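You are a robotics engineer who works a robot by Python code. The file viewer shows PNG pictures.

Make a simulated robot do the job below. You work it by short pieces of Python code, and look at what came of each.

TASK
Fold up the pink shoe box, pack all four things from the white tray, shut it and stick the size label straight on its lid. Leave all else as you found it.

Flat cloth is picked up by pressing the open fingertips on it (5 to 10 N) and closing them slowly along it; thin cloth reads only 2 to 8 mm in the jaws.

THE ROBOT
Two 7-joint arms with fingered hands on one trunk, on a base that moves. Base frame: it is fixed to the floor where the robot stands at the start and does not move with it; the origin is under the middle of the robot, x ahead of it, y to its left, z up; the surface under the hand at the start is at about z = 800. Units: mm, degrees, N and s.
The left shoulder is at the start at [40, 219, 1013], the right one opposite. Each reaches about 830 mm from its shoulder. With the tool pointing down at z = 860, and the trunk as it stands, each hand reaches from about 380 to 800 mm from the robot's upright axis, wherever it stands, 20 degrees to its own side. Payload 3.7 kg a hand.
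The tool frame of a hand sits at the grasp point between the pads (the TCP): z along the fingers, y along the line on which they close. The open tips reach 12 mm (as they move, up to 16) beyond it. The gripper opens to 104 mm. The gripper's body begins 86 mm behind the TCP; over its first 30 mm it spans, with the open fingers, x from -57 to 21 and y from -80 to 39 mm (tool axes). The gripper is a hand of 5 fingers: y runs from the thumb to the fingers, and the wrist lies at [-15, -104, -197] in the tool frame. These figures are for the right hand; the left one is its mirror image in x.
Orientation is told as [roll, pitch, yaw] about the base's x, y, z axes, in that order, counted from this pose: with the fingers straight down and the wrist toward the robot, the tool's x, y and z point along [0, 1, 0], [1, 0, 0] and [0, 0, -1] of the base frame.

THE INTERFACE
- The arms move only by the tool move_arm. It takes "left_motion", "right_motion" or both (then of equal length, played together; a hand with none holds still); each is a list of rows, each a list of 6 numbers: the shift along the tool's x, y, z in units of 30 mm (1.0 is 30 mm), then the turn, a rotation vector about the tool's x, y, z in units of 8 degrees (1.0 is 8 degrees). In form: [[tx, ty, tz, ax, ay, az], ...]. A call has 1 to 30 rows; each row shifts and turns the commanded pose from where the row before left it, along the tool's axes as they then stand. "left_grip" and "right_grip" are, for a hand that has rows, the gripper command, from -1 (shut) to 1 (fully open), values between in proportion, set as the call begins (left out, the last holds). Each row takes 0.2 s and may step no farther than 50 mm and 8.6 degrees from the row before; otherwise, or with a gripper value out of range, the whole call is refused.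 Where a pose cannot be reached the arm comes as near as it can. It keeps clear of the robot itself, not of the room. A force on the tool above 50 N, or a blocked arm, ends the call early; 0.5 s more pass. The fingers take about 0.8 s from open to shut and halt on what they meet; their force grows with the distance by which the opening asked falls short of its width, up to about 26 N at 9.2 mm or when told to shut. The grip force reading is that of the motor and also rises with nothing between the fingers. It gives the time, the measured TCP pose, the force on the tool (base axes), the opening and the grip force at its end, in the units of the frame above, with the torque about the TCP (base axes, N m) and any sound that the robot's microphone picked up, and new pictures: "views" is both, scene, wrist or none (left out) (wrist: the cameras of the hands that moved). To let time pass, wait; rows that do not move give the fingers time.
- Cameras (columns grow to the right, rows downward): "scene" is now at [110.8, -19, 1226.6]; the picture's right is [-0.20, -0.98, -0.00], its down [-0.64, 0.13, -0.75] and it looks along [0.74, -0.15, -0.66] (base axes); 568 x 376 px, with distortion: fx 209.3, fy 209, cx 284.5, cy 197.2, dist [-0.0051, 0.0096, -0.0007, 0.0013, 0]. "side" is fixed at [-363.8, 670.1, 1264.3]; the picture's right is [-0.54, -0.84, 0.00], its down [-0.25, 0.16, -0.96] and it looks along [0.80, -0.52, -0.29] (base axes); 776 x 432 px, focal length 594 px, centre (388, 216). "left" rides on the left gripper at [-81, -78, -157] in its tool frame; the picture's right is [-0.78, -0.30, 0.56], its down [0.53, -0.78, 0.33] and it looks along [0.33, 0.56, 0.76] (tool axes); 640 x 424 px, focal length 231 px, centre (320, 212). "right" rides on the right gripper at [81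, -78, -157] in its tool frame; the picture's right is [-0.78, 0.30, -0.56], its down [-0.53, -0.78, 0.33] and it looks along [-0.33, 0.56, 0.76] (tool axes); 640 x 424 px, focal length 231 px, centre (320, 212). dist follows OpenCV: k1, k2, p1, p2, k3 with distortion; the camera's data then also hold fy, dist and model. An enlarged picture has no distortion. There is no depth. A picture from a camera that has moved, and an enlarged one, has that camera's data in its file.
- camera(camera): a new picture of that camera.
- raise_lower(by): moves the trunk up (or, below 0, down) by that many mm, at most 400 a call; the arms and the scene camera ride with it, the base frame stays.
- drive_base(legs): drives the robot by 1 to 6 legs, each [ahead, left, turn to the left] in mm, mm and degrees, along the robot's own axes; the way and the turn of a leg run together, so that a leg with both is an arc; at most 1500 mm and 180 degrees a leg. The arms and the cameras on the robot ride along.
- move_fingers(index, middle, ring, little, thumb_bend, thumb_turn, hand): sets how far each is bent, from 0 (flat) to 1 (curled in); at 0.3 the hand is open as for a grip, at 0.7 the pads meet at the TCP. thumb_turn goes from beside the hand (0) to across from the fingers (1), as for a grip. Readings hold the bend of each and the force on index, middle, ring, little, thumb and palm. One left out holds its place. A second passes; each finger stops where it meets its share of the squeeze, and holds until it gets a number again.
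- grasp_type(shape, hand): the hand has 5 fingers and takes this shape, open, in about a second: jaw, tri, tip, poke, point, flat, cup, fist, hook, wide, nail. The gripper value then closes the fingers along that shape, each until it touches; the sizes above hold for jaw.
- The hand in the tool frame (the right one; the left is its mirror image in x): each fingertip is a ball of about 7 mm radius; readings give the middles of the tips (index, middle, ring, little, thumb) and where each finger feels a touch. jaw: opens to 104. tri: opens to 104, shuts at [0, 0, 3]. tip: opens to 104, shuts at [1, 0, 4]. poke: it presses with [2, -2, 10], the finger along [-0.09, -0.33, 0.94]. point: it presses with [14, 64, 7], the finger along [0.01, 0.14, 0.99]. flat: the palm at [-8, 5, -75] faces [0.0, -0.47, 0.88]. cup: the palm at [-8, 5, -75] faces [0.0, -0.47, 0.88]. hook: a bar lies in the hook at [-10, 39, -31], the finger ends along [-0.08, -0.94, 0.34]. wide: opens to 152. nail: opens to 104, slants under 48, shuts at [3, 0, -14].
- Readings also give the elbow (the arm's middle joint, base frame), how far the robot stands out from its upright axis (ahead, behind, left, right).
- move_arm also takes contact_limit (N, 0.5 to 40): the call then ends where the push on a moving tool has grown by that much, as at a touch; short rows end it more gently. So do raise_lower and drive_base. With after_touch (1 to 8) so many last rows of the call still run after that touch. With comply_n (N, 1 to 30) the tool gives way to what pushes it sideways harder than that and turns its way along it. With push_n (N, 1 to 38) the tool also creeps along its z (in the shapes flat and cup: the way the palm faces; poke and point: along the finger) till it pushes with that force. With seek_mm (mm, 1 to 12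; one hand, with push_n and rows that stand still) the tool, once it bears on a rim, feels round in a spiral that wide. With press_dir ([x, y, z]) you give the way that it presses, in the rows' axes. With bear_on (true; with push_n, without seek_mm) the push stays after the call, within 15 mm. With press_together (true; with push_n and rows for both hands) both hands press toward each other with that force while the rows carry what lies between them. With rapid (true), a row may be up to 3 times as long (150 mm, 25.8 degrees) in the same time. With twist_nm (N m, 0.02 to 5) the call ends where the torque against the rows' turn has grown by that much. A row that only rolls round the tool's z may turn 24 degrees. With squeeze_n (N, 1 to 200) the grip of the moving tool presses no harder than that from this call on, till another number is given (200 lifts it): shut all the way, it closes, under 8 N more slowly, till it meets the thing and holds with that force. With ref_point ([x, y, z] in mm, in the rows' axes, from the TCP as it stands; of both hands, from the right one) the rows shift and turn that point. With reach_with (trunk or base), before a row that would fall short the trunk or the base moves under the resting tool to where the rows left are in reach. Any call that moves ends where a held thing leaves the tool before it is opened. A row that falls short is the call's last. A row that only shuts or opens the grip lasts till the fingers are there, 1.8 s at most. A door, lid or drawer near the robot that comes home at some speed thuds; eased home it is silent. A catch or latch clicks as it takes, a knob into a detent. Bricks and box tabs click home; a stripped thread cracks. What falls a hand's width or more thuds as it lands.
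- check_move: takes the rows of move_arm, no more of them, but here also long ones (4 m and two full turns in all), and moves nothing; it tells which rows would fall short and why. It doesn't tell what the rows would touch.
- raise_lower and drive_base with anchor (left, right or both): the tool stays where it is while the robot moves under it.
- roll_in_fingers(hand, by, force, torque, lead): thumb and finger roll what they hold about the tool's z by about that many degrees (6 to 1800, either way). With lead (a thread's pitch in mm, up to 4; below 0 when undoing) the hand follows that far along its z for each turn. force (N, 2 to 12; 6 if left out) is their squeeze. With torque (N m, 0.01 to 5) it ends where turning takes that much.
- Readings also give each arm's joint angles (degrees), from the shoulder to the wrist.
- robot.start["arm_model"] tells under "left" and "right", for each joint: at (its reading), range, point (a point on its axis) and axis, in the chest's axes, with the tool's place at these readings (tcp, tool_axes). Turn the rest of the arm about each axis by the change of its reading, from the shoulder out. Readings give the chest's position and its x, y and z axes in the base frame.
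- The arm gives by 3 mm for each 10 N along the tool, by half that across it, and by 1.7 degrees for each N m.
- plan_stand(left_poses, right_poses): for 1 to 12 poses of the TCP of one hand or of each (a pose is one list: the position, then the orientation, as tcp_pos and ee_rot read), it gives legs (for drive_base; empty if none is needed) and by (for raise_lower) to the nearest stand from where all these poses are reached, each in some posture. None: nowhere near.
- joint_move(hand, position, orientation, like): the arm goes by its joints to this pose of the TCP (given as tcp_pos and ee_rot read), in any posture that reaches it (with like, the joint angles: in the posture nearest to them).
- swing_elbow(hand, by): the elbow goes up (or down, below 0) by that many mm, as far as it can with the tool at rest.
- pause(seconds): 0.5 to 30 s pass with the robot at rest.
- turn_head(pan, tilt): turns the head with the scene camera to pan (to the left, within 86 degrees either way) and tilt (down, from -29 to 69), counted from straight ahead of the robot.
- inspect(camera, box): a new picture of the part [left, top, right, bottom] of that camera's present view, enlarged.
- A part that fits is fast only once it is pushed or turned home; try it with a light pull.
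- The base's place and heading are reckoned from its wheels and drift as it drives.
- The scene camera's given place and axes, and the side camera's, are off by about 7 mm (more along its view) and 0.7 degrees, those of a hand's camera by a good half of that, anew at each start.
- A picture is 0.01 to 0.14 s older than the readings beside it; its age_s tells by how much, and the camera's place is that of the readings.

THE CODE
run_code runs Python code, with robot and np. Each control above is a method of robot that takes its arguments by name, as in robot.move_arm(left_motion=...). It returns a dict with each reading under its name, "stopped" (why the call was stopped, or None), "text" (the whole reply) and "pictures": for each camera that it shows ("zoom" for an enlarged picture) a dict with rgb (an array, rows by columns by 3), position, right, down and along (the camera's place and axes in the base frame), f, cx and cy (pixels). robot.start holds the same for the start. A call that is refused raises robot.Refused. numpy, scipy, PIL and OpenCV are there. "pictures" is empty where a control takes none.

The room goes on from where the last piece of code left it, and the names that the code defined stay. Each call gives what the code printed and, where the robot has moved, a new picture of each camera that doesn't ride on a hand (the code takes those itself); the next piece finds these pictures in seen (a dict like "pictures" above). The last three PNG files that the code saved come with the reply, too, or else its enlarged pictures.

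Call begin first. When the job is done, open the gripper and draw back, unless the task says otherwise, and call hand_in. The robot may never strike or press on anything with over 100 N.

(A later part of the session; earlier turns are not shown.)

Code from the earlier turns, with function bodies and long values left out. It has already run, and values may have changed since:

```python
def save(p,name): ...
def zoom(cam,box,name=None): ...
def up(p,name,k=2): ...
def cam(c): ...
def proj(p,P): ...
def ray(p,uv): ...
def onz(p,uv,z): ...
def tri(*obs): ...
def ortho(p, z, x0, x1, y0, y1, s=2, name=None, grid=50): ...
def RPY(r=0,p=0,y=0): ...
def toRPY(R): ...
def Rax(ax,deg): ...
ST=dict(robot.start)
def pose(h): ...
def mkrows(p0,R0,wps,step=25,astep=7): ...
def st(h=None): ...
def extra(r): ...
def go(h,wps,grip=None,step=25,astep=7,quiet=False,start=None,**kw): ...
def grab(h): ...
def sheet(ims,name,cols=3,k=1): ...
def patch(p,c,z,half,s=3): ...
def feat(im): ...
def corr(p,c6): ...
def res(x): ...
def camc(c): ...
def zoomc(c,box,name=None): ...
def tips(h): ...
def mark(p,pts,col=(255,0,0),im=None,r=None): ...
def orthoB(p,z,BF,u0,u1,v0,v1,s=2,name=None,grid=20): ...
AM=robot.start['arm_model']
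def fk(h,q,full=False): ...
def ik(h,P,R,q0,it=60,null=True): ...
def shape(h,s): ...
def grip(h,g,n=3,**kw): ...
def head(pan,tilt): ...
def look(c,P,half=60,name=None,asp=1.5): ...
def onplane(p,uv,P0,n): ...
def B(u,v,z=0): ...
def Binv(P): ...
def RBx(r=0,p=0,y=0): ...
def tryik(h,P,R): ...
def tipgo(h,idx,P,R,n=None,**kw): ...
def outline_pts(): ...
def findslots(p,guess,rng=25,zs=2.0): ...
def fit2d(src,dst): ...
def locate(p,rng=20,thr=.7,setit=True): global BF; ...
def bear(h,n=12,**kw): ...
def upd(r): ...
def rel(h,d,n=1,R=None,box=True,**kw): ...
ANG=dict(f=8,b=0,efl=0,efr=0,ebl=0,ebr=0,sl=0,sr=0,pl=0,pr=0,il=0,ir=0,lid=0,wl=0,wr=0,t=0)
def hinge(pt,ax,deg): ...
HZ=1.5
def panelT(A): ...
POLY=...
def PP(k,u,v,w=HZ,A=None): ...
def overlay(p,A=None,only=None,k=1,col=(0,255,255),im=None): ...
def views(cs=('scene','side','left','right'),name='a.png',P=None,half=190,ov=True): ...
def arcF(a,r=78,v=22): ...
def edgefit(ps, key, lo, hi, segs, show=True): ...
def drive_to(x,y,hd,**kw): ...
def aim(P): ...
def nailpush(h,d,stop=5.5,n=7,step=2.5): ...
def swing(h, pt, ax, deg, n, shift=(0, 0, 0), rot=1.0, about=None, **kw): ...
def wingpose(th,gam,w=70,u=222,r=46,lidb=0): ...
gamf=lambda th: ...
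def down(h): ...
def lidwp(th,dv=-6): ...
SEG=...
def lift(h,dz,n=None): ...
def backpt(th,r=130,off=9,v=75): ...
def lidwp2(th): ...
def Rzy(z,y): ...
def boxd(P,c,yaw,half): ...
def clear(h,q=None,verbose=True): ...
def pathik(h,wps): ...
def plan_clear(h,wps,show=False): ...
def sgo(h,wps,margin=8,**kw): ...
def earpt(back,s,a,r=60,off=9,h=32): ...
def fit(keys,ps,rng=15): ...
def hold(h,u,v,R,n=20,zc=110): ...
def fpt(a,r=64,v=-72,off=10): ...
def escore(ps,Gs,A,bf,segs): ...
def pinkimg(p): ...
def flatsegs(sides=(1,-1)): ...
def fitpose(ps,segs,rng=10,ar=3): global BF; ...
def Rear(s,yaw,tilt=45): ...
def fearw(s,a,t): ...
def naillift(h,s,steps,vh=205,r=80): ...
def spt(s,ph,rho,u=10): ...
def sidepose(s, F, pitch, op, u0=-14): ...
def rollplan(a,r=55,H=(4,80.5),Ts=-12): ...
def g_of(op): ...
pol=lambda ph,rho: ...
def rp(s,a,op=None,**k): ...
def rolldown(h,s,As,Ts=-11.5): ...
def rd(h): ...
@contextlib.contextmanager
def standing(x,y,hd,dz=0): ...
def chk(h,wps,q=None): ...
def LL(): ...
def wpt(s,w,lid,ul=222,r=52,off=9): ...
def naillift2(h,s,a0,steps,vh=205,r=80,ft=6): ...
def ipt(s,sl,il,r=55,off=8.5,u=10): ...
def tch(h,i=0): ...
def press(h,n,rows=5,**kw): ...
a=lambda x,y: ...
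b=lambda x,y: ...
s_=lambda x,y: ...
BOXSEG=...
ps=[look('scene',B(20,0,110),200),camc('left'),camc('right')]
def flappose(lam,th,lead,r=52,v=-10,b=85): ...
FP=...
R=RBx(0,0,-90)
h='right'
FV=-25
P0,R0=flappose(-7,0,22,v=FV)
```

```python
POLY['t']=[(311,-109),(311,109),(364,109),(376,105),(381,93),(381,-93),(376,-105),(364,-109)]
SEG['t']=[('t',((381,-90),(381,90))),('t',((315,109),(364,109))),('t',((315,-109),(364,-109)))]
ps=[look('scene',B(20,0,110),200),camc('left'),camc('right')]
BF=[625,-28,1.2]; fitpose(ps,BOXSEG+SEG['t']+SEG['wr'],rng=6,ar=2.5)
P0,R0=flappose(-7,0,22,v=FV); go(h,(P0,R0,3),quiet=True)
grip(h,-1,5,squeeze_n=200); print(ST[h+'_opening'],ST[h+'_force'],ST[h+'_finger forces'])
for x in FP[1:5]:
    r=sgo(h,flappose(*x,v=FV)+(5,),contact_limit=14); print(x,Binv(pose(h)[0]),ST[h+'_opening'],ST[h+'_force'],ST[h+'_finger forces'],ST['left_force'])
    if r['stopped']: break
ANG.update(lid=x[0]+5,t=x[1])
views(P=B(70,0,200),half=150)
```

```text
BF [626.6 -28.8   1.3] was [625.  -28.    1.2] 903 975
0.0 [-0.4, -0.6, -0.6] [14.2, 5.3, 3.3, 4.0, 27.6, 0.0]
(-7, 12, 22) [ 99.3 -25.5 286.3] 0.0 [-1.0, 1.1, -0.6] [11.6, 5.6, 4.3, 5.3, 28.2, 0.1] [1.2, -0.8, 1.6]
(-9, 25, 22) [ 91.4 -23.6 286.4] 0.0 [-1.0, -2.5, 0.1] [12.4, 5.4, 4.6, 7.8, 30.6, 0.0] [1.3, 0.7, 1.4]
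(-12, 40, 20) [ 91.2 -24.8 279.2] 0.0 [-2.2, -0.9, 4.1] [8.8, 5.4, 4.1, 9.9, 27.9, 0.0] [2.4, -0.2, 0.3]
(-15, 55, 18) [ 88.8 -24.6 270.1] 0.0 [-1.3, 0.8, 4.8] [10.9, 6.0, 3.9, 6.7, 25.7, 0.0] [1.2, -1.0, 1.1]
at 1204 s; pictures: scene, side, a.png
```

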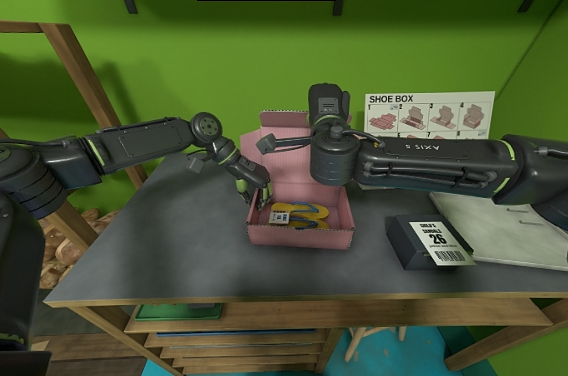

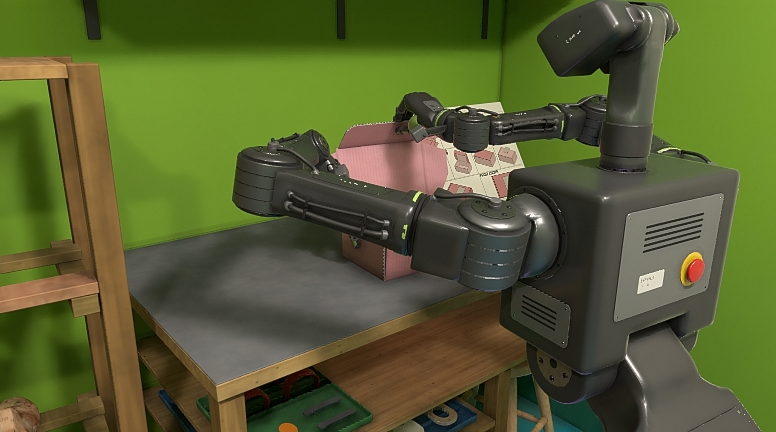

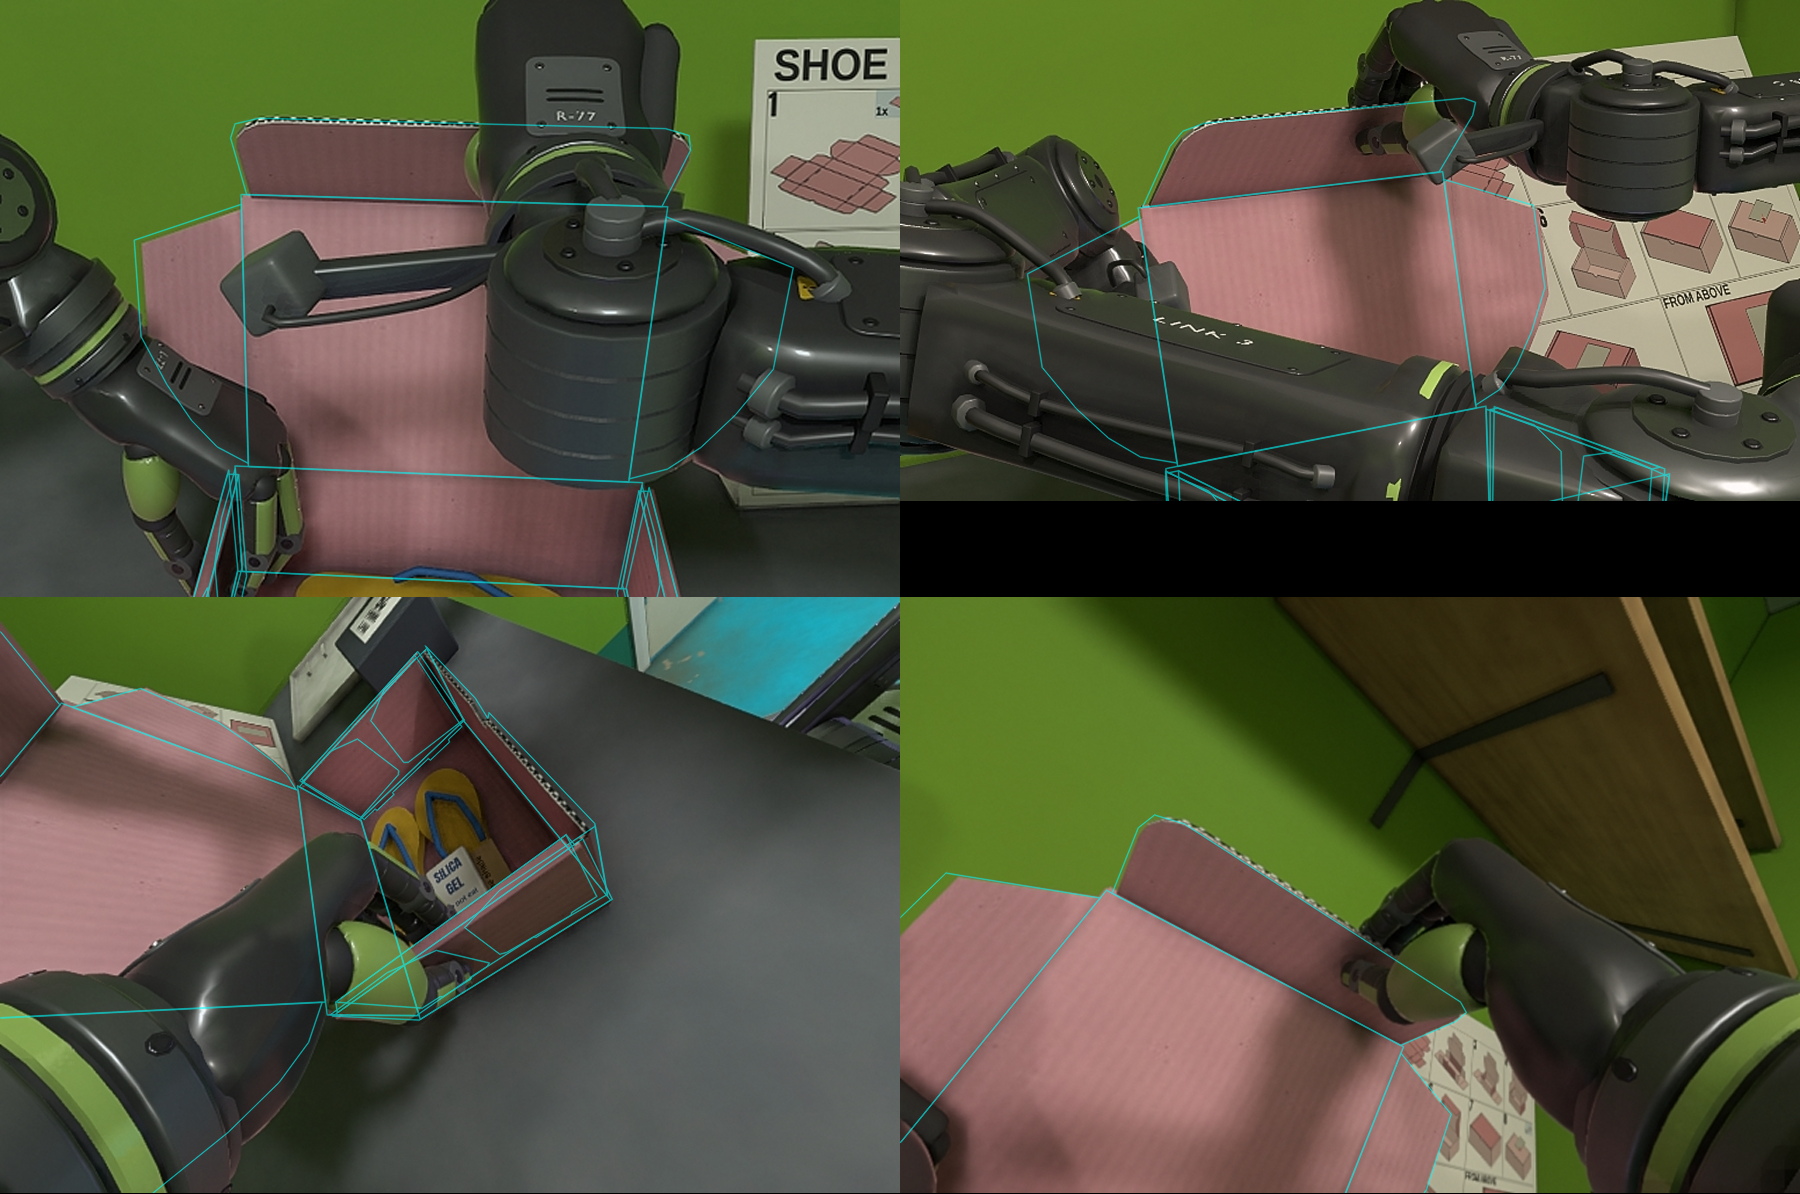

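```python
for x in FP[5:]:
    r=sgo(h,flappose(*x,v=FV)+(5,),contact_limit=10,grip=-1,squeeze_n=12); print(x,Binv(pose(h)[0]),ST[h+'_opening'],ST[h+'_force'],ST[h+'_finger forces'],ST['left_force'])
    if r['stopped']: break
ANG.update(lid=x[0]+5,t=x[1])
views(P=B(70,0,170),half=130)
```

```text
(-18, 70, 14) [ 90.9 -25.8 258.3] 0.8 [-1.0, -1.2, 4.5] [2.3, 3.2, 3.1, 4.4, 10.5, 0.0] [2.1, -0.3, 1.3]
(-21, 85, 8) [ 91.7 -26.  246.9] 0.0 [-1.9, -0.8, 4.3] [2.6, 3.5, 3.1, 3.2, 9.1, 0.0] [0.2, -0.5, 2.4]
(-24, 100, 0) [ 96.6 -24.8 232.8] 0.0 [-1.3, -2.0, 4.3] [4.1, 4.2, 2.4, 1.6, 8.8, 0.0] [2.0, -1.2, 2.8]
(-27, 115, -10) [100.3 -24.8 220.3] 0.0 [-0.1, -1.1, 4.4] [5.6, 6.1, 2.6, 0.0, 8.8, 0.0] [-1.7, -0.5, 5.0]
(-30, 126, -18) [107.4 -24.4 208.7] 0.0 [0.1, 0.2, 9.0] [7.5, 7.7, 3.2, 0.0, 9.8, 0.1] [-1.7, -0.9, 2.6]
(-30, 136, -26) [109.  -23.5 200.7] 0.0 [2.5, 0.2, 11.5] [9.0, 9.7, 3.0, 0.0, 11.2, 0.0] [-3.5, -1.2, 2.1]
at 1213 s; pictures: scene, side, a.png
```

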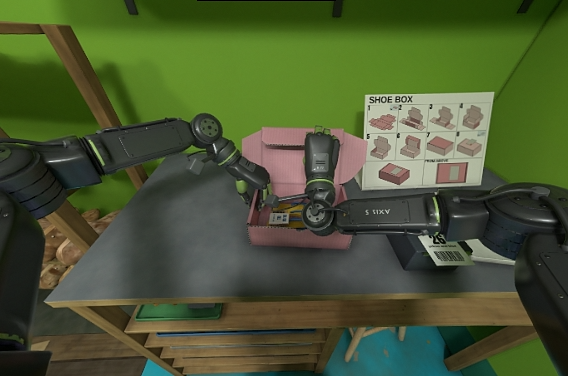

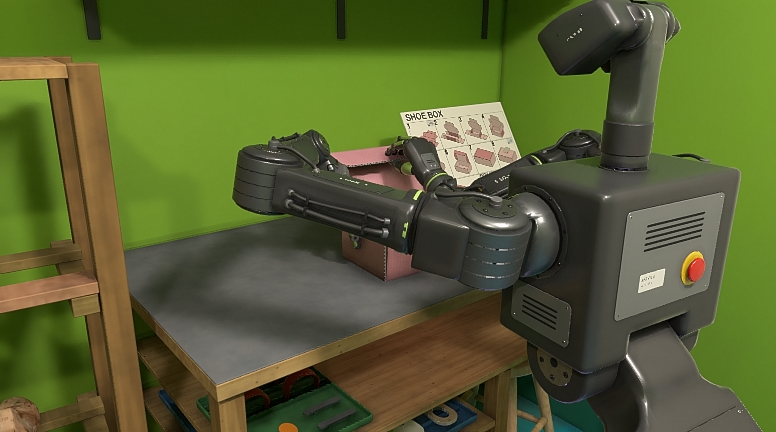

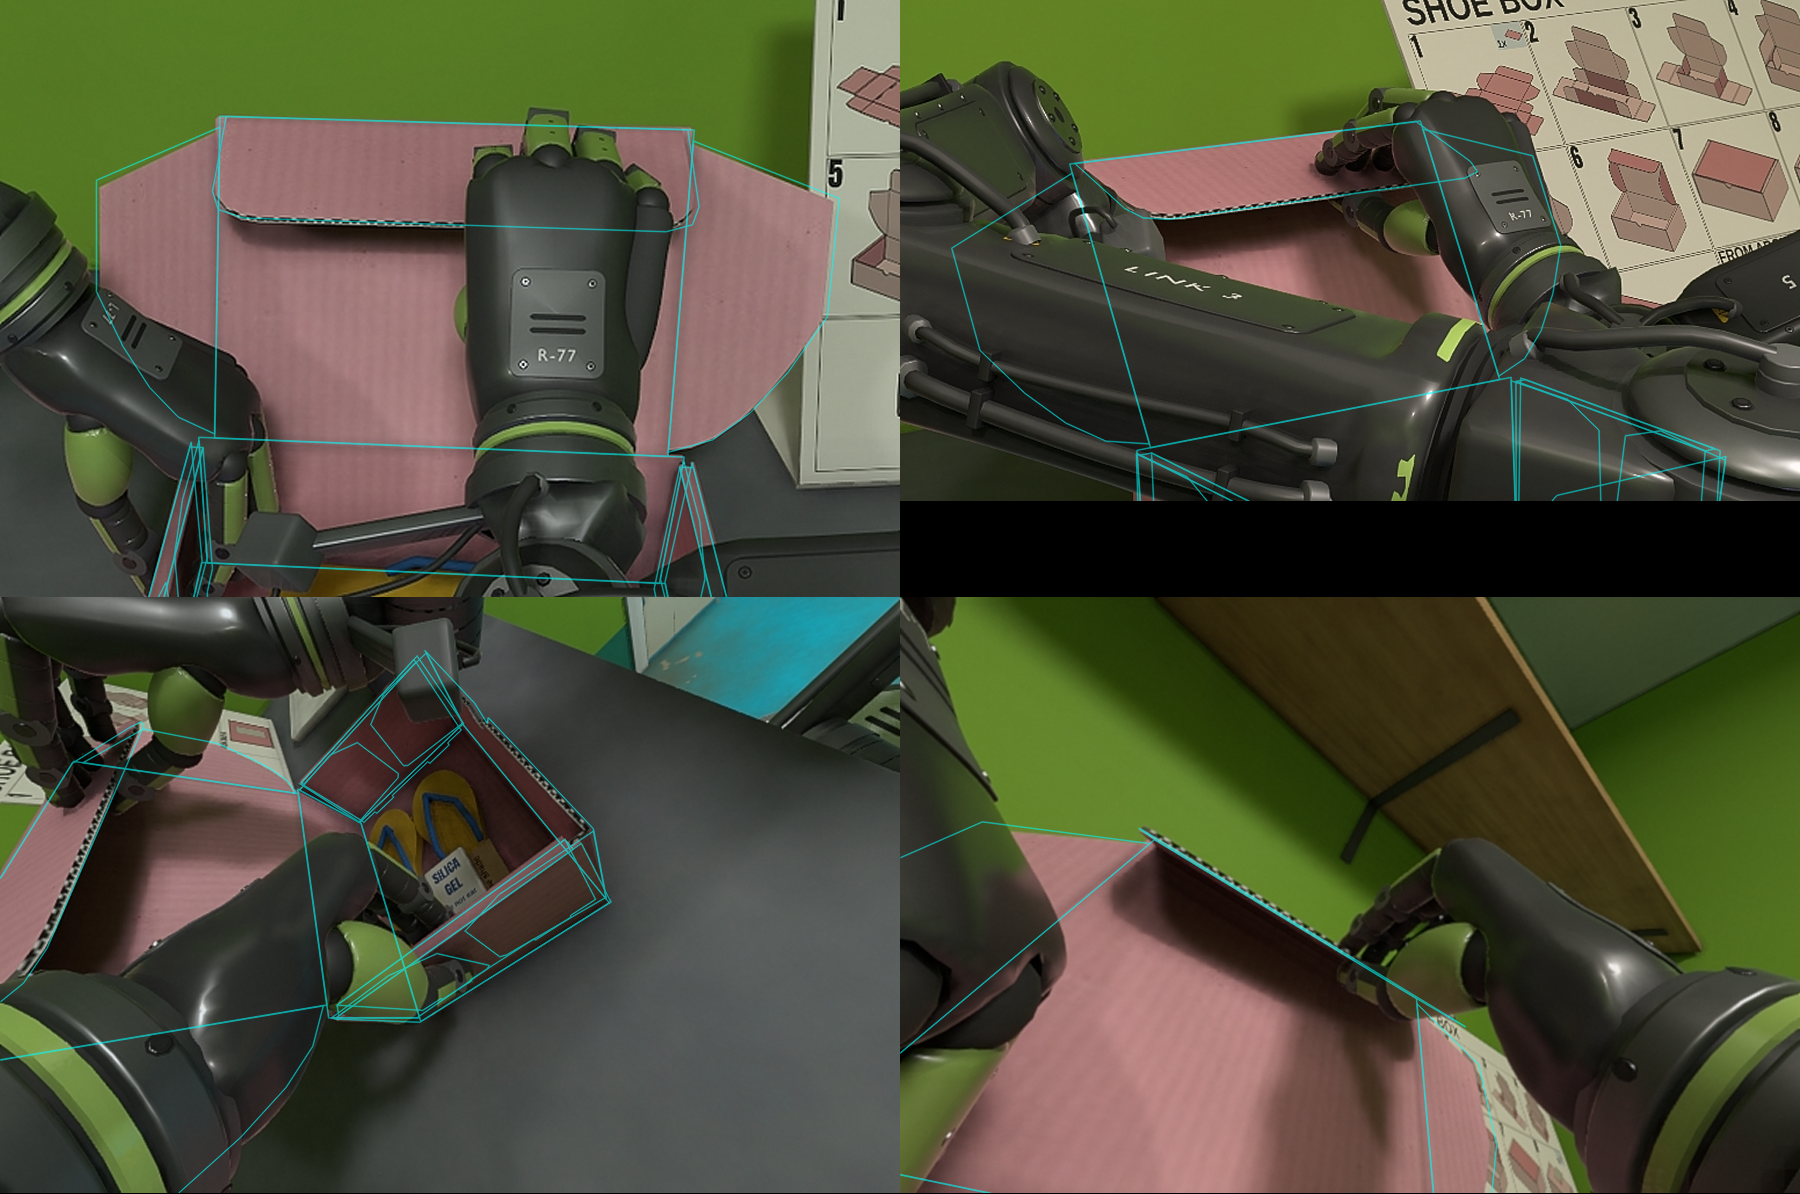

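```python
r=upd(robot.pause(seconds=3)); extra(r); print(ST[h+'_force'])
for x in ((-27,120,-14),(-20,105,-8),(-14,96,-4)):
    r=sgo(h,flappose(*x,v=FV)+(4,)); print(x,ST[h+'_force'],ST[h+'_finger forces'])
grip(h,g_of(20),2,squeeze_n=200); grip(h,g_of(40),2); print(ST[h+'_finger forces'])
p_,R_=pose(h); sgo(h,[(p_-R_[:,2]*60,R_),(B(-80,-170,200),RBx(0,-30,40))])
ANG.update(lid=-8,t=95)
ps=[look('scene',B(70,0,170),130),camc('left'),camc('right'),look('side',B(70,0,200),130)]
SEG['lid2']=[('wr',((227,-182),(282,-182))),('wr',((282,-182),(306,-112))),('lid',((312,-105),(312,105)))]
SEG['lid']=SEG['lid2']; fit(['lid','t','lid','t'],ps,rng=12)
views(P=B(70,0,170),half=130)
```

```text
[2.8, 0.0, 10.6]
(-27, 120, -14) [0.7, 0.4, 5.2] [6.4, 7.4, 1.0, 0.1, 10.3, 0.0]
(-20, 105, -8) [0.3, 1.6, 0.7] [5.7, 4.9, 0.6, 0.0, 9.9, 0.0]
(-14, 96, -4) [0.2, 2.2, 0.1] [4.2, 3.6, 0.8, 1.4, 10.4, 0.1]
[0.1, 0.0, 0.0, 0.0, 0.0, 0.0]
{'lid': -13.0, 't': 104.0}
at 1226 s; pictures: scene, side, a.png
```

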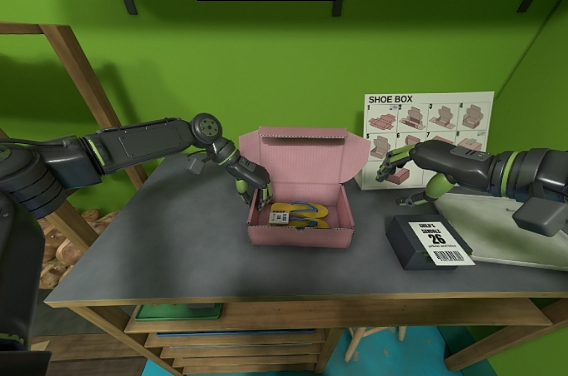

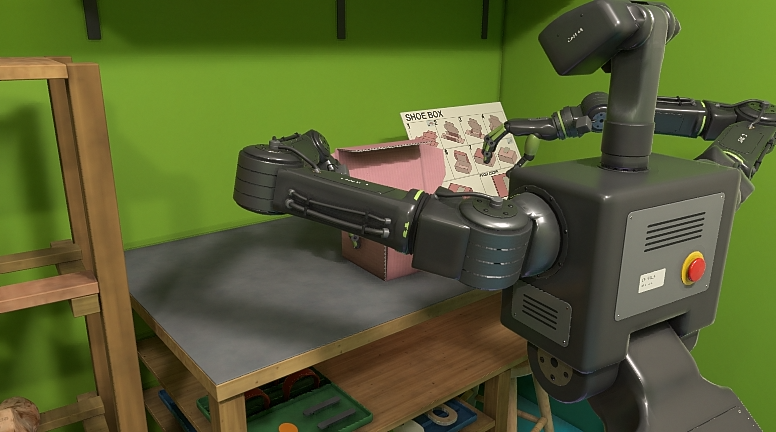

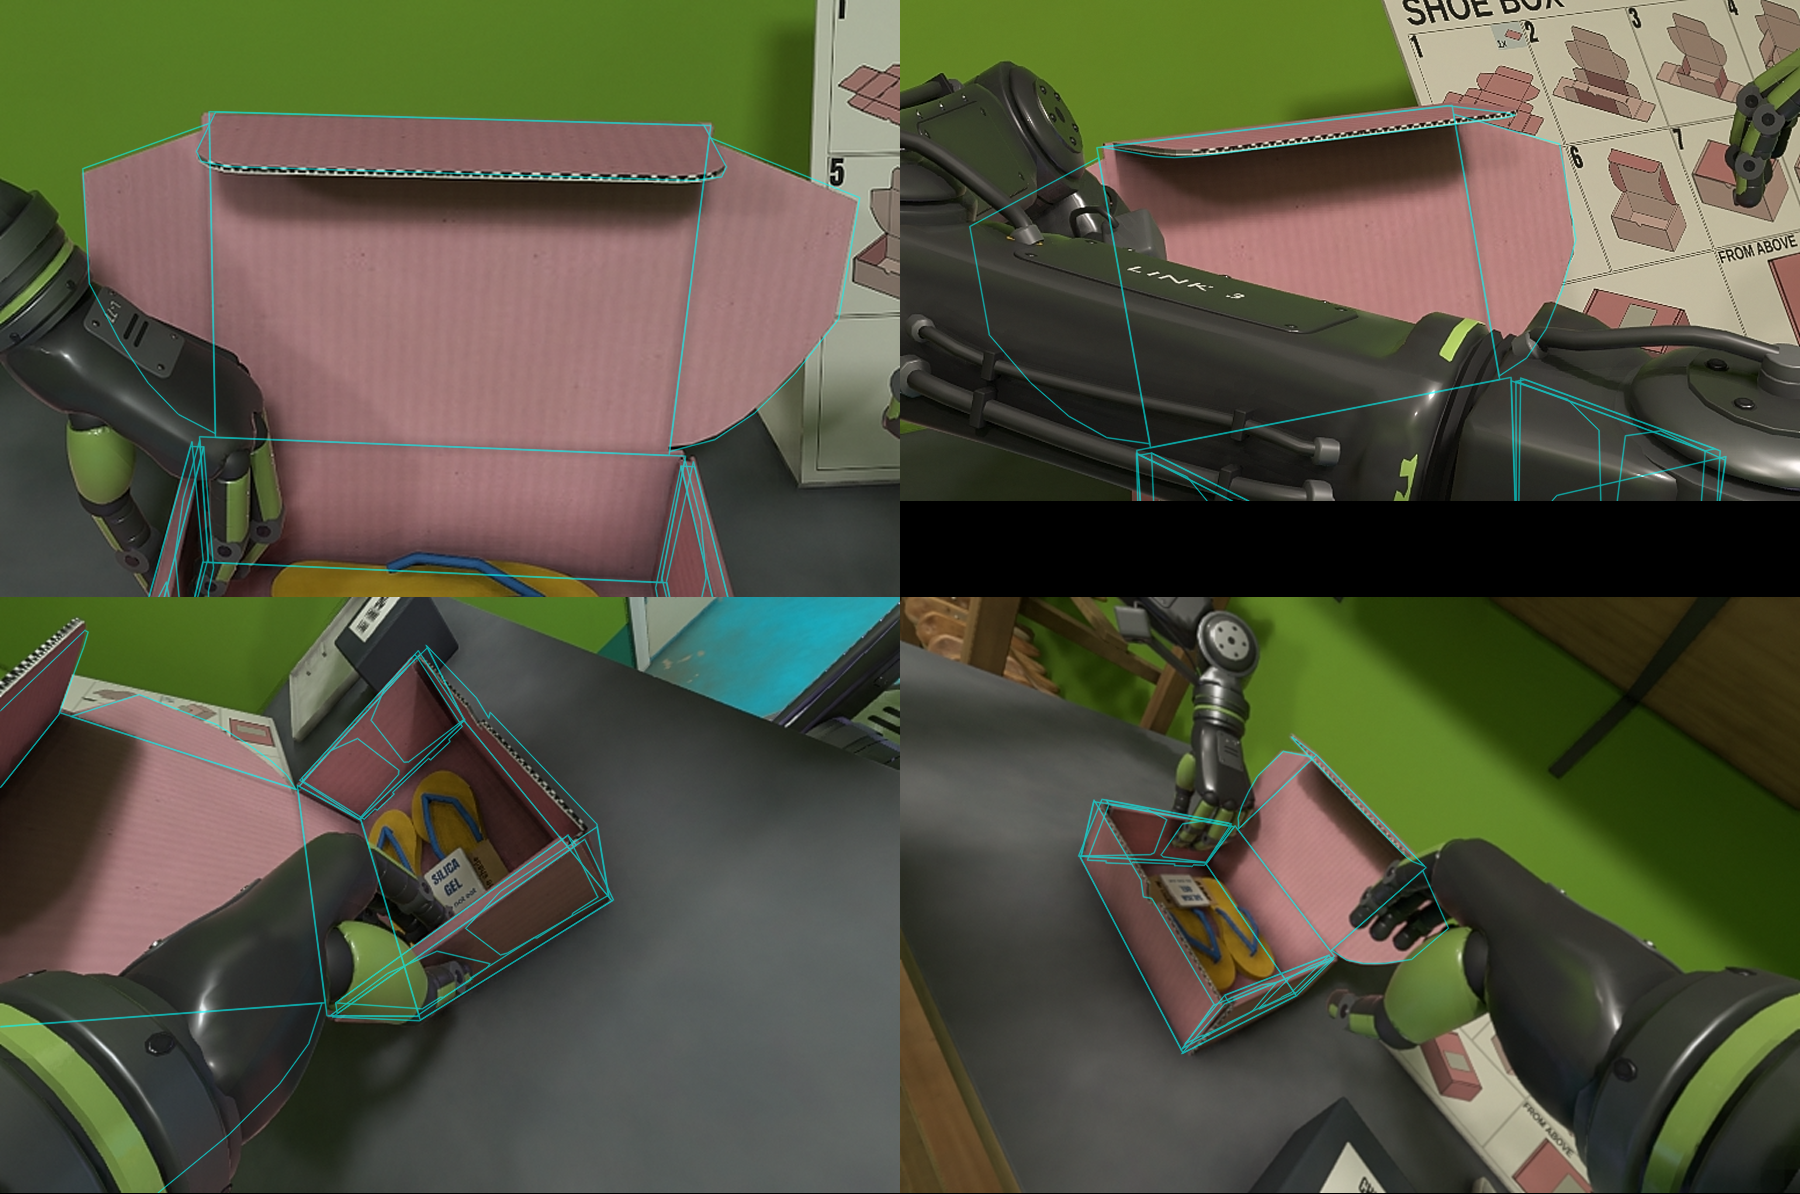

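```python
P0,R0=flappose(-18,104,-5,v=FV)
sgo(h,[(P0-R0[:,2]*70,R0),(P0-R0[:,2]*35,R0)],grip=g_of(34))
r=sgo(h,(P0,R0),contact_limit=3)
grip(h,-1,5,squeeze_n=16); print(ST[h+'_opening'],ST[h+'_force'],ST[h+'_finger forces'])
for x in ((-17,92,-12),(-15,80,-16),(-13,68,-18),(-11,56,-19),(-10,45,-20)):
    r=sgo(h,flappose(*x,v=FV)+(4,),contact_limit=6); print(x,Binv(pose(h)[0]),ST[h+'_opening'],ST[h+'_force'],ST[h+'_finger forces'],ST['left_force'])
    if r['stopped']: break
ANG.update(lid=x[0]+5,t=x[1])
views(P=B(70,0,170),half=170)
```

```text
2.4 [0.0, -0.3, 0.6] [7.9, 2.9, 3.0, 0.7, 13.1, 0.0]
(-17, 92, -12) [ 76.8 -23.2 240. ] 1.9 [0.9, -0.5, 2.0] [8.1, 3.8, 2.7, 0.1, 12.9, 0.0] [-0.1, -0.3, 1.0]
(-15, 80, -16) [ 78.7 -25.7 252.4] 1.5 [1.0, 3.3, 2.5] [7.7, 4.6, 3.1, 0.0, 13.6, 0.1] [-0.5, -1.2, 2.1]
(-13, 68, -18) [ 74.6 -24.5 261.2] 1.6 [1.6, 1.1, 2.3] [8.1, 5.8, 2.9, 0.1, 14.5, 0.0] [-0.3, -0.8, 1.7]
(-11, 56, -19) [ 78.3 -25.1 268.5] 1.0 [2.1, -0.6, 1.4] [9.2, 4.8, 2.8, 0.1, 14.6, 0.1] [-0.3, -0.7, 1.8]
(-10, 45, -20) [ 81.2 -26.6 276.1] 0.6 [1.9, 0.6, -1.4] [7.1, 4.5, 2.2, 0.1, 13.7, 0.0] [-0.9, -1.8, 2.5]
at 1241 s; pictures: scene, side, a.png
```

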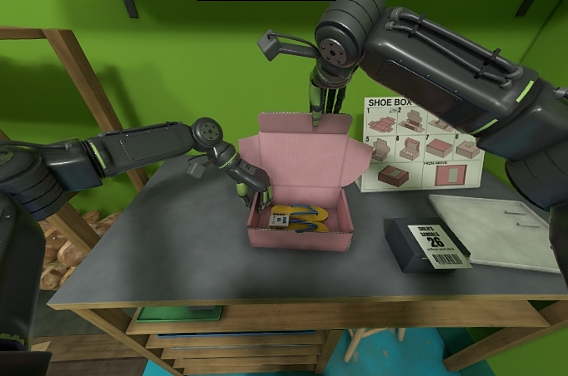

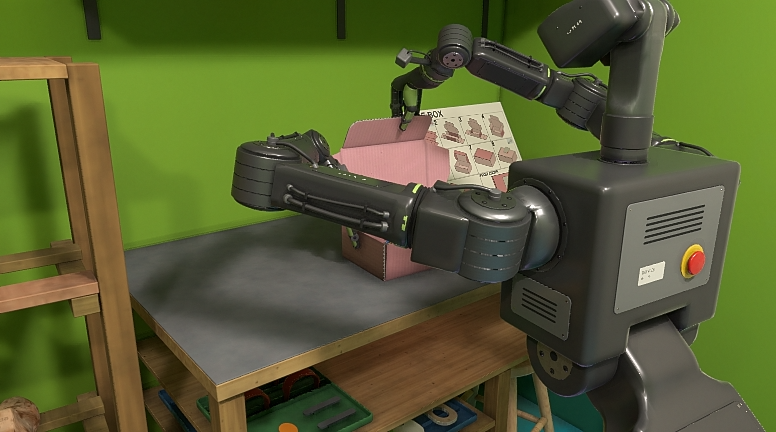

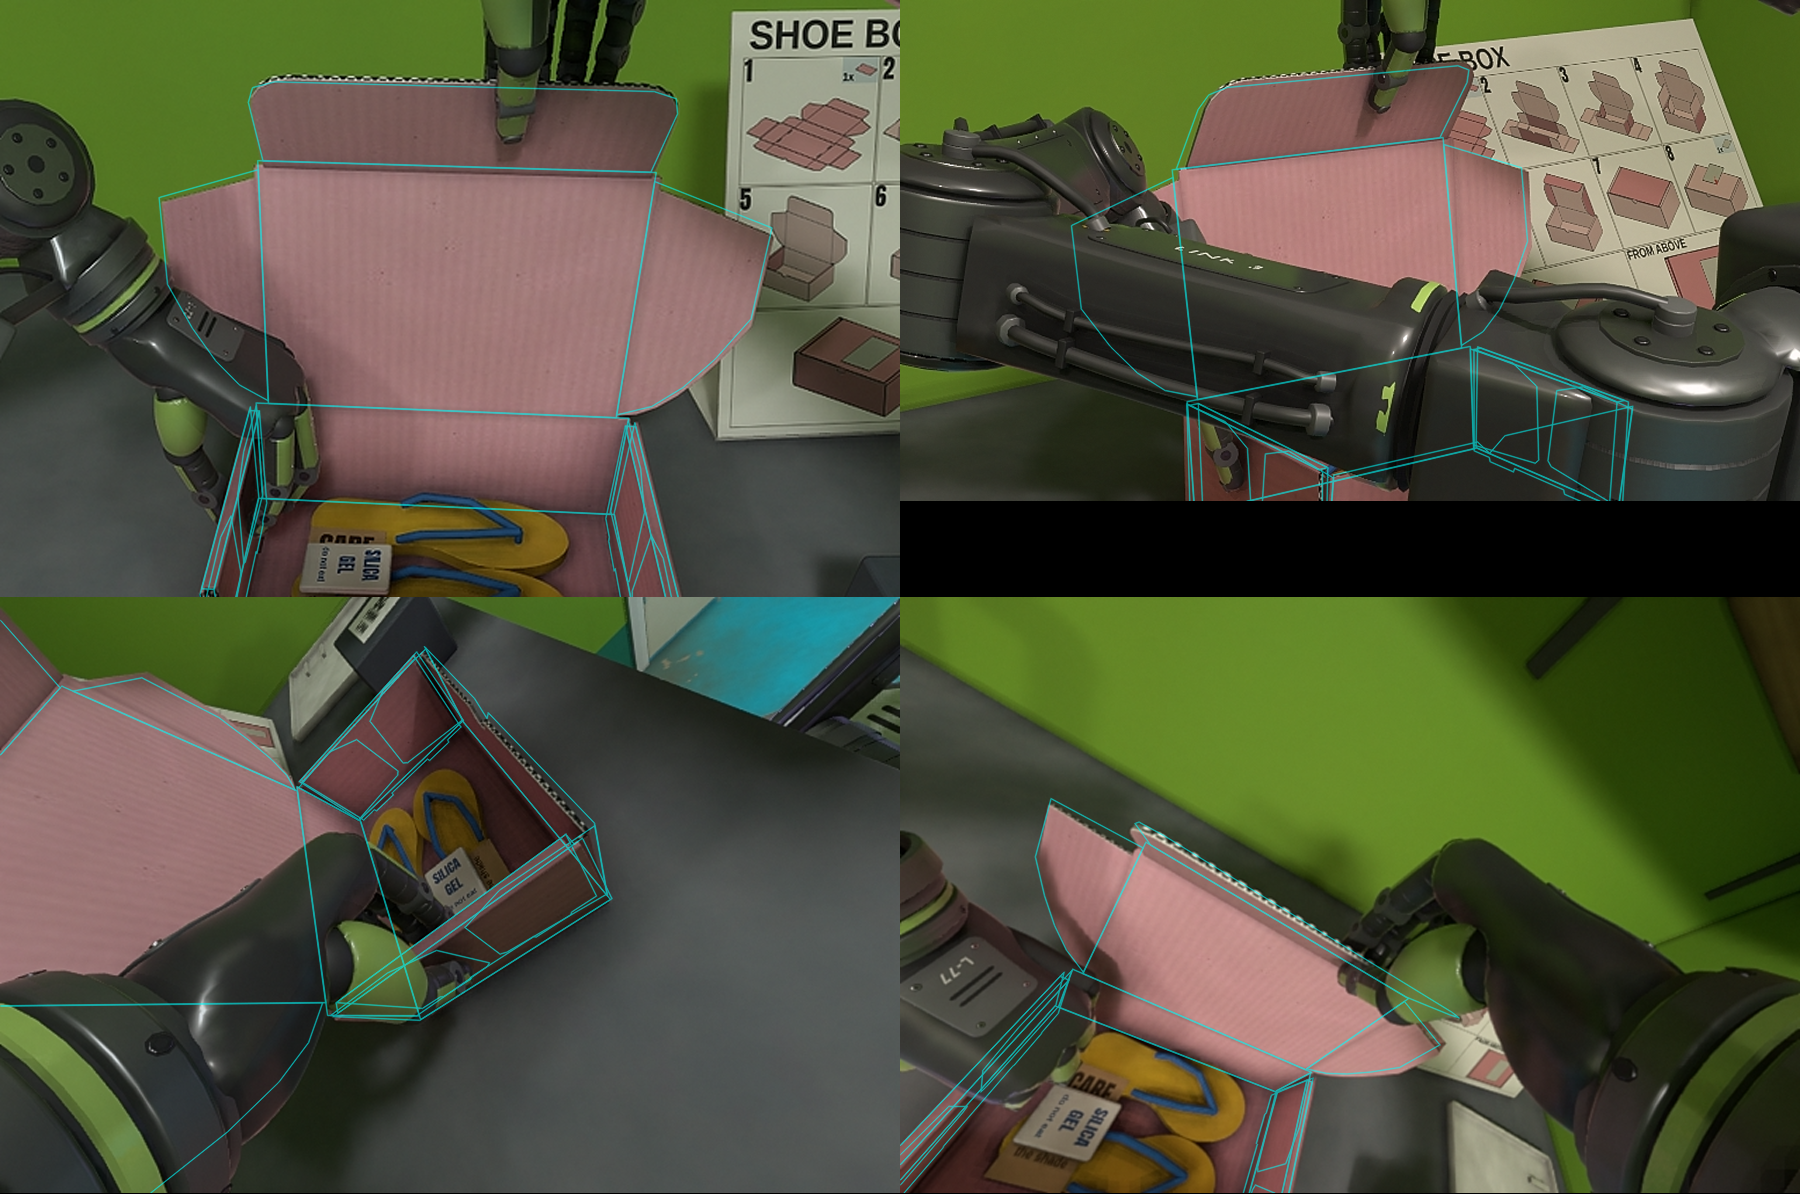

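```python
r=upd(robot.pause(seconds=2)); extra(r)
r=sgo(h,flappose(-12,60,-3,v=FV)+(5,)); print(ST[h+'_force'])
grip(h,g_of(20),2,squeeze_n=200); grip(h,g_of(40),2); print(ST[h+'_finger forces'])
p_,R_=pose(h); sgo(h,[(p_-R_[:,2]*55,R_),(B(-60,-170,230),RBx(0,-30,40))])
ANG.update(lid=-8,t=62)
ps=[look('scene',B(70,0,190),130),camc('left'),camc('right'),look('side',B(70,0,200),130)]
fit(['lid','t','lid','t'],ps,rng=14)
views(P=B(70,0,170),half=150)
```

```text
[-0.1, -1.6, -1.0]
[0.1, 0.1, 0.1, 0.0, 0.0, 0.0]
{'lid': -7.0, 't': 57.0}
at 1249 s; pictures: scene, side, a.png
```

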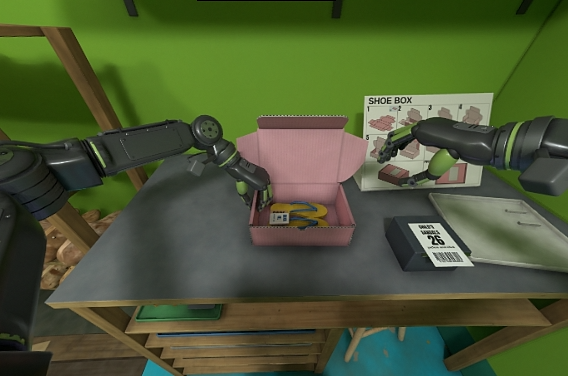

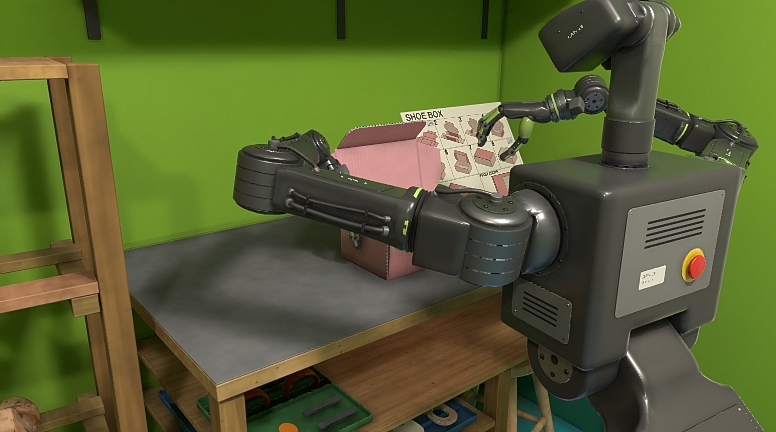

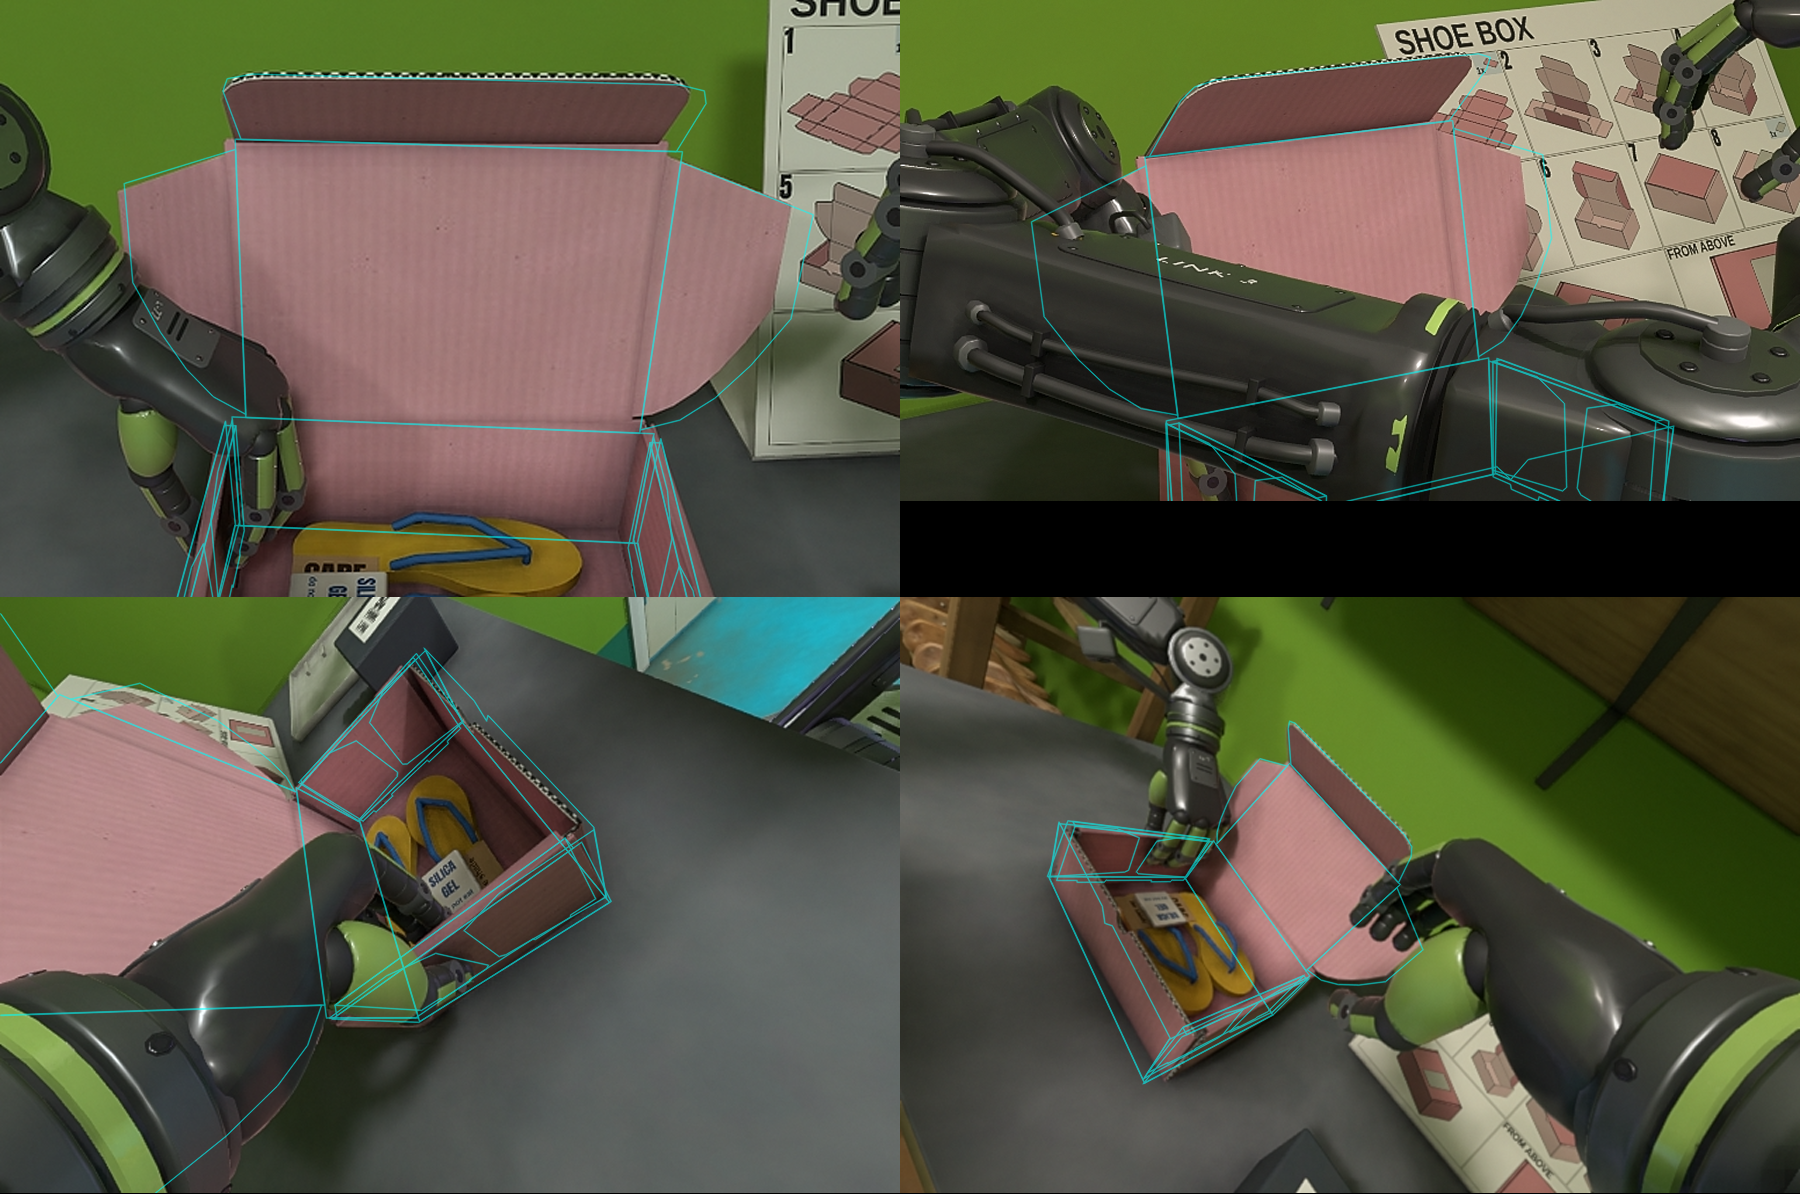

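```python
h='left'; grip(h,g_of(40),3,squeeze_n=200); p_,R_=pose(h); sgo(h,[(p_+[0,0,90],R_),(B(-70,150,170),RBx(0,0,-60))])
grip(h,1,3); shape(h,'poke'); grip('right',1,3); shape('right','poke')
drive_to(145,-40,0); clear('left'); clear('right')
aim(B(20,0,110)); tp=np.array(ST['left_fingertips'][0]); tr=np.array(ST['right_fingertips'][0]); print(tp,tr)
ps=[look('scene',B(20,0,110),200),camc('left'),camc('right')]
BF=[634,-27,4]; fitpose(ps,BOXSEG,rng=9,ar=3); fitpose(ps,BOXSEG,rng=3,ar=1); fit(['lid','t','wr','wl'],ps,rng=8)
views(P=B(20,0,120),half=200)
```

```text
base [141.4, -42.1, 0.3] out [501.0, 419.0, 549.0, 578.0]
left clear [(185, 'fore', 'shelf'), (188, 'fore', 'rack'), (192, 'wrist', 'shelf')] elbow [ 331.  435. 1122.]
right clear [(190, 'fore', 'disp'), (195, 'wrist', 'disp'), (200, 'wrist', 'card')] elbow [ 317. -549. 1042.]
[-1.8  1.1  3.3] [ 2.1 -1.5  2.5]
BF [634.  -31.1   5.4] was [634 -27   4] 616 848
BF [634.  -31.1   5.4] was [634.  -31.1   5.4] 848 848
{'lid': 0.0, 't': 50.0, 'wr': -4.0, 'wl': -28.0}
at 1267 s; pictures: scene, side, a.png
```

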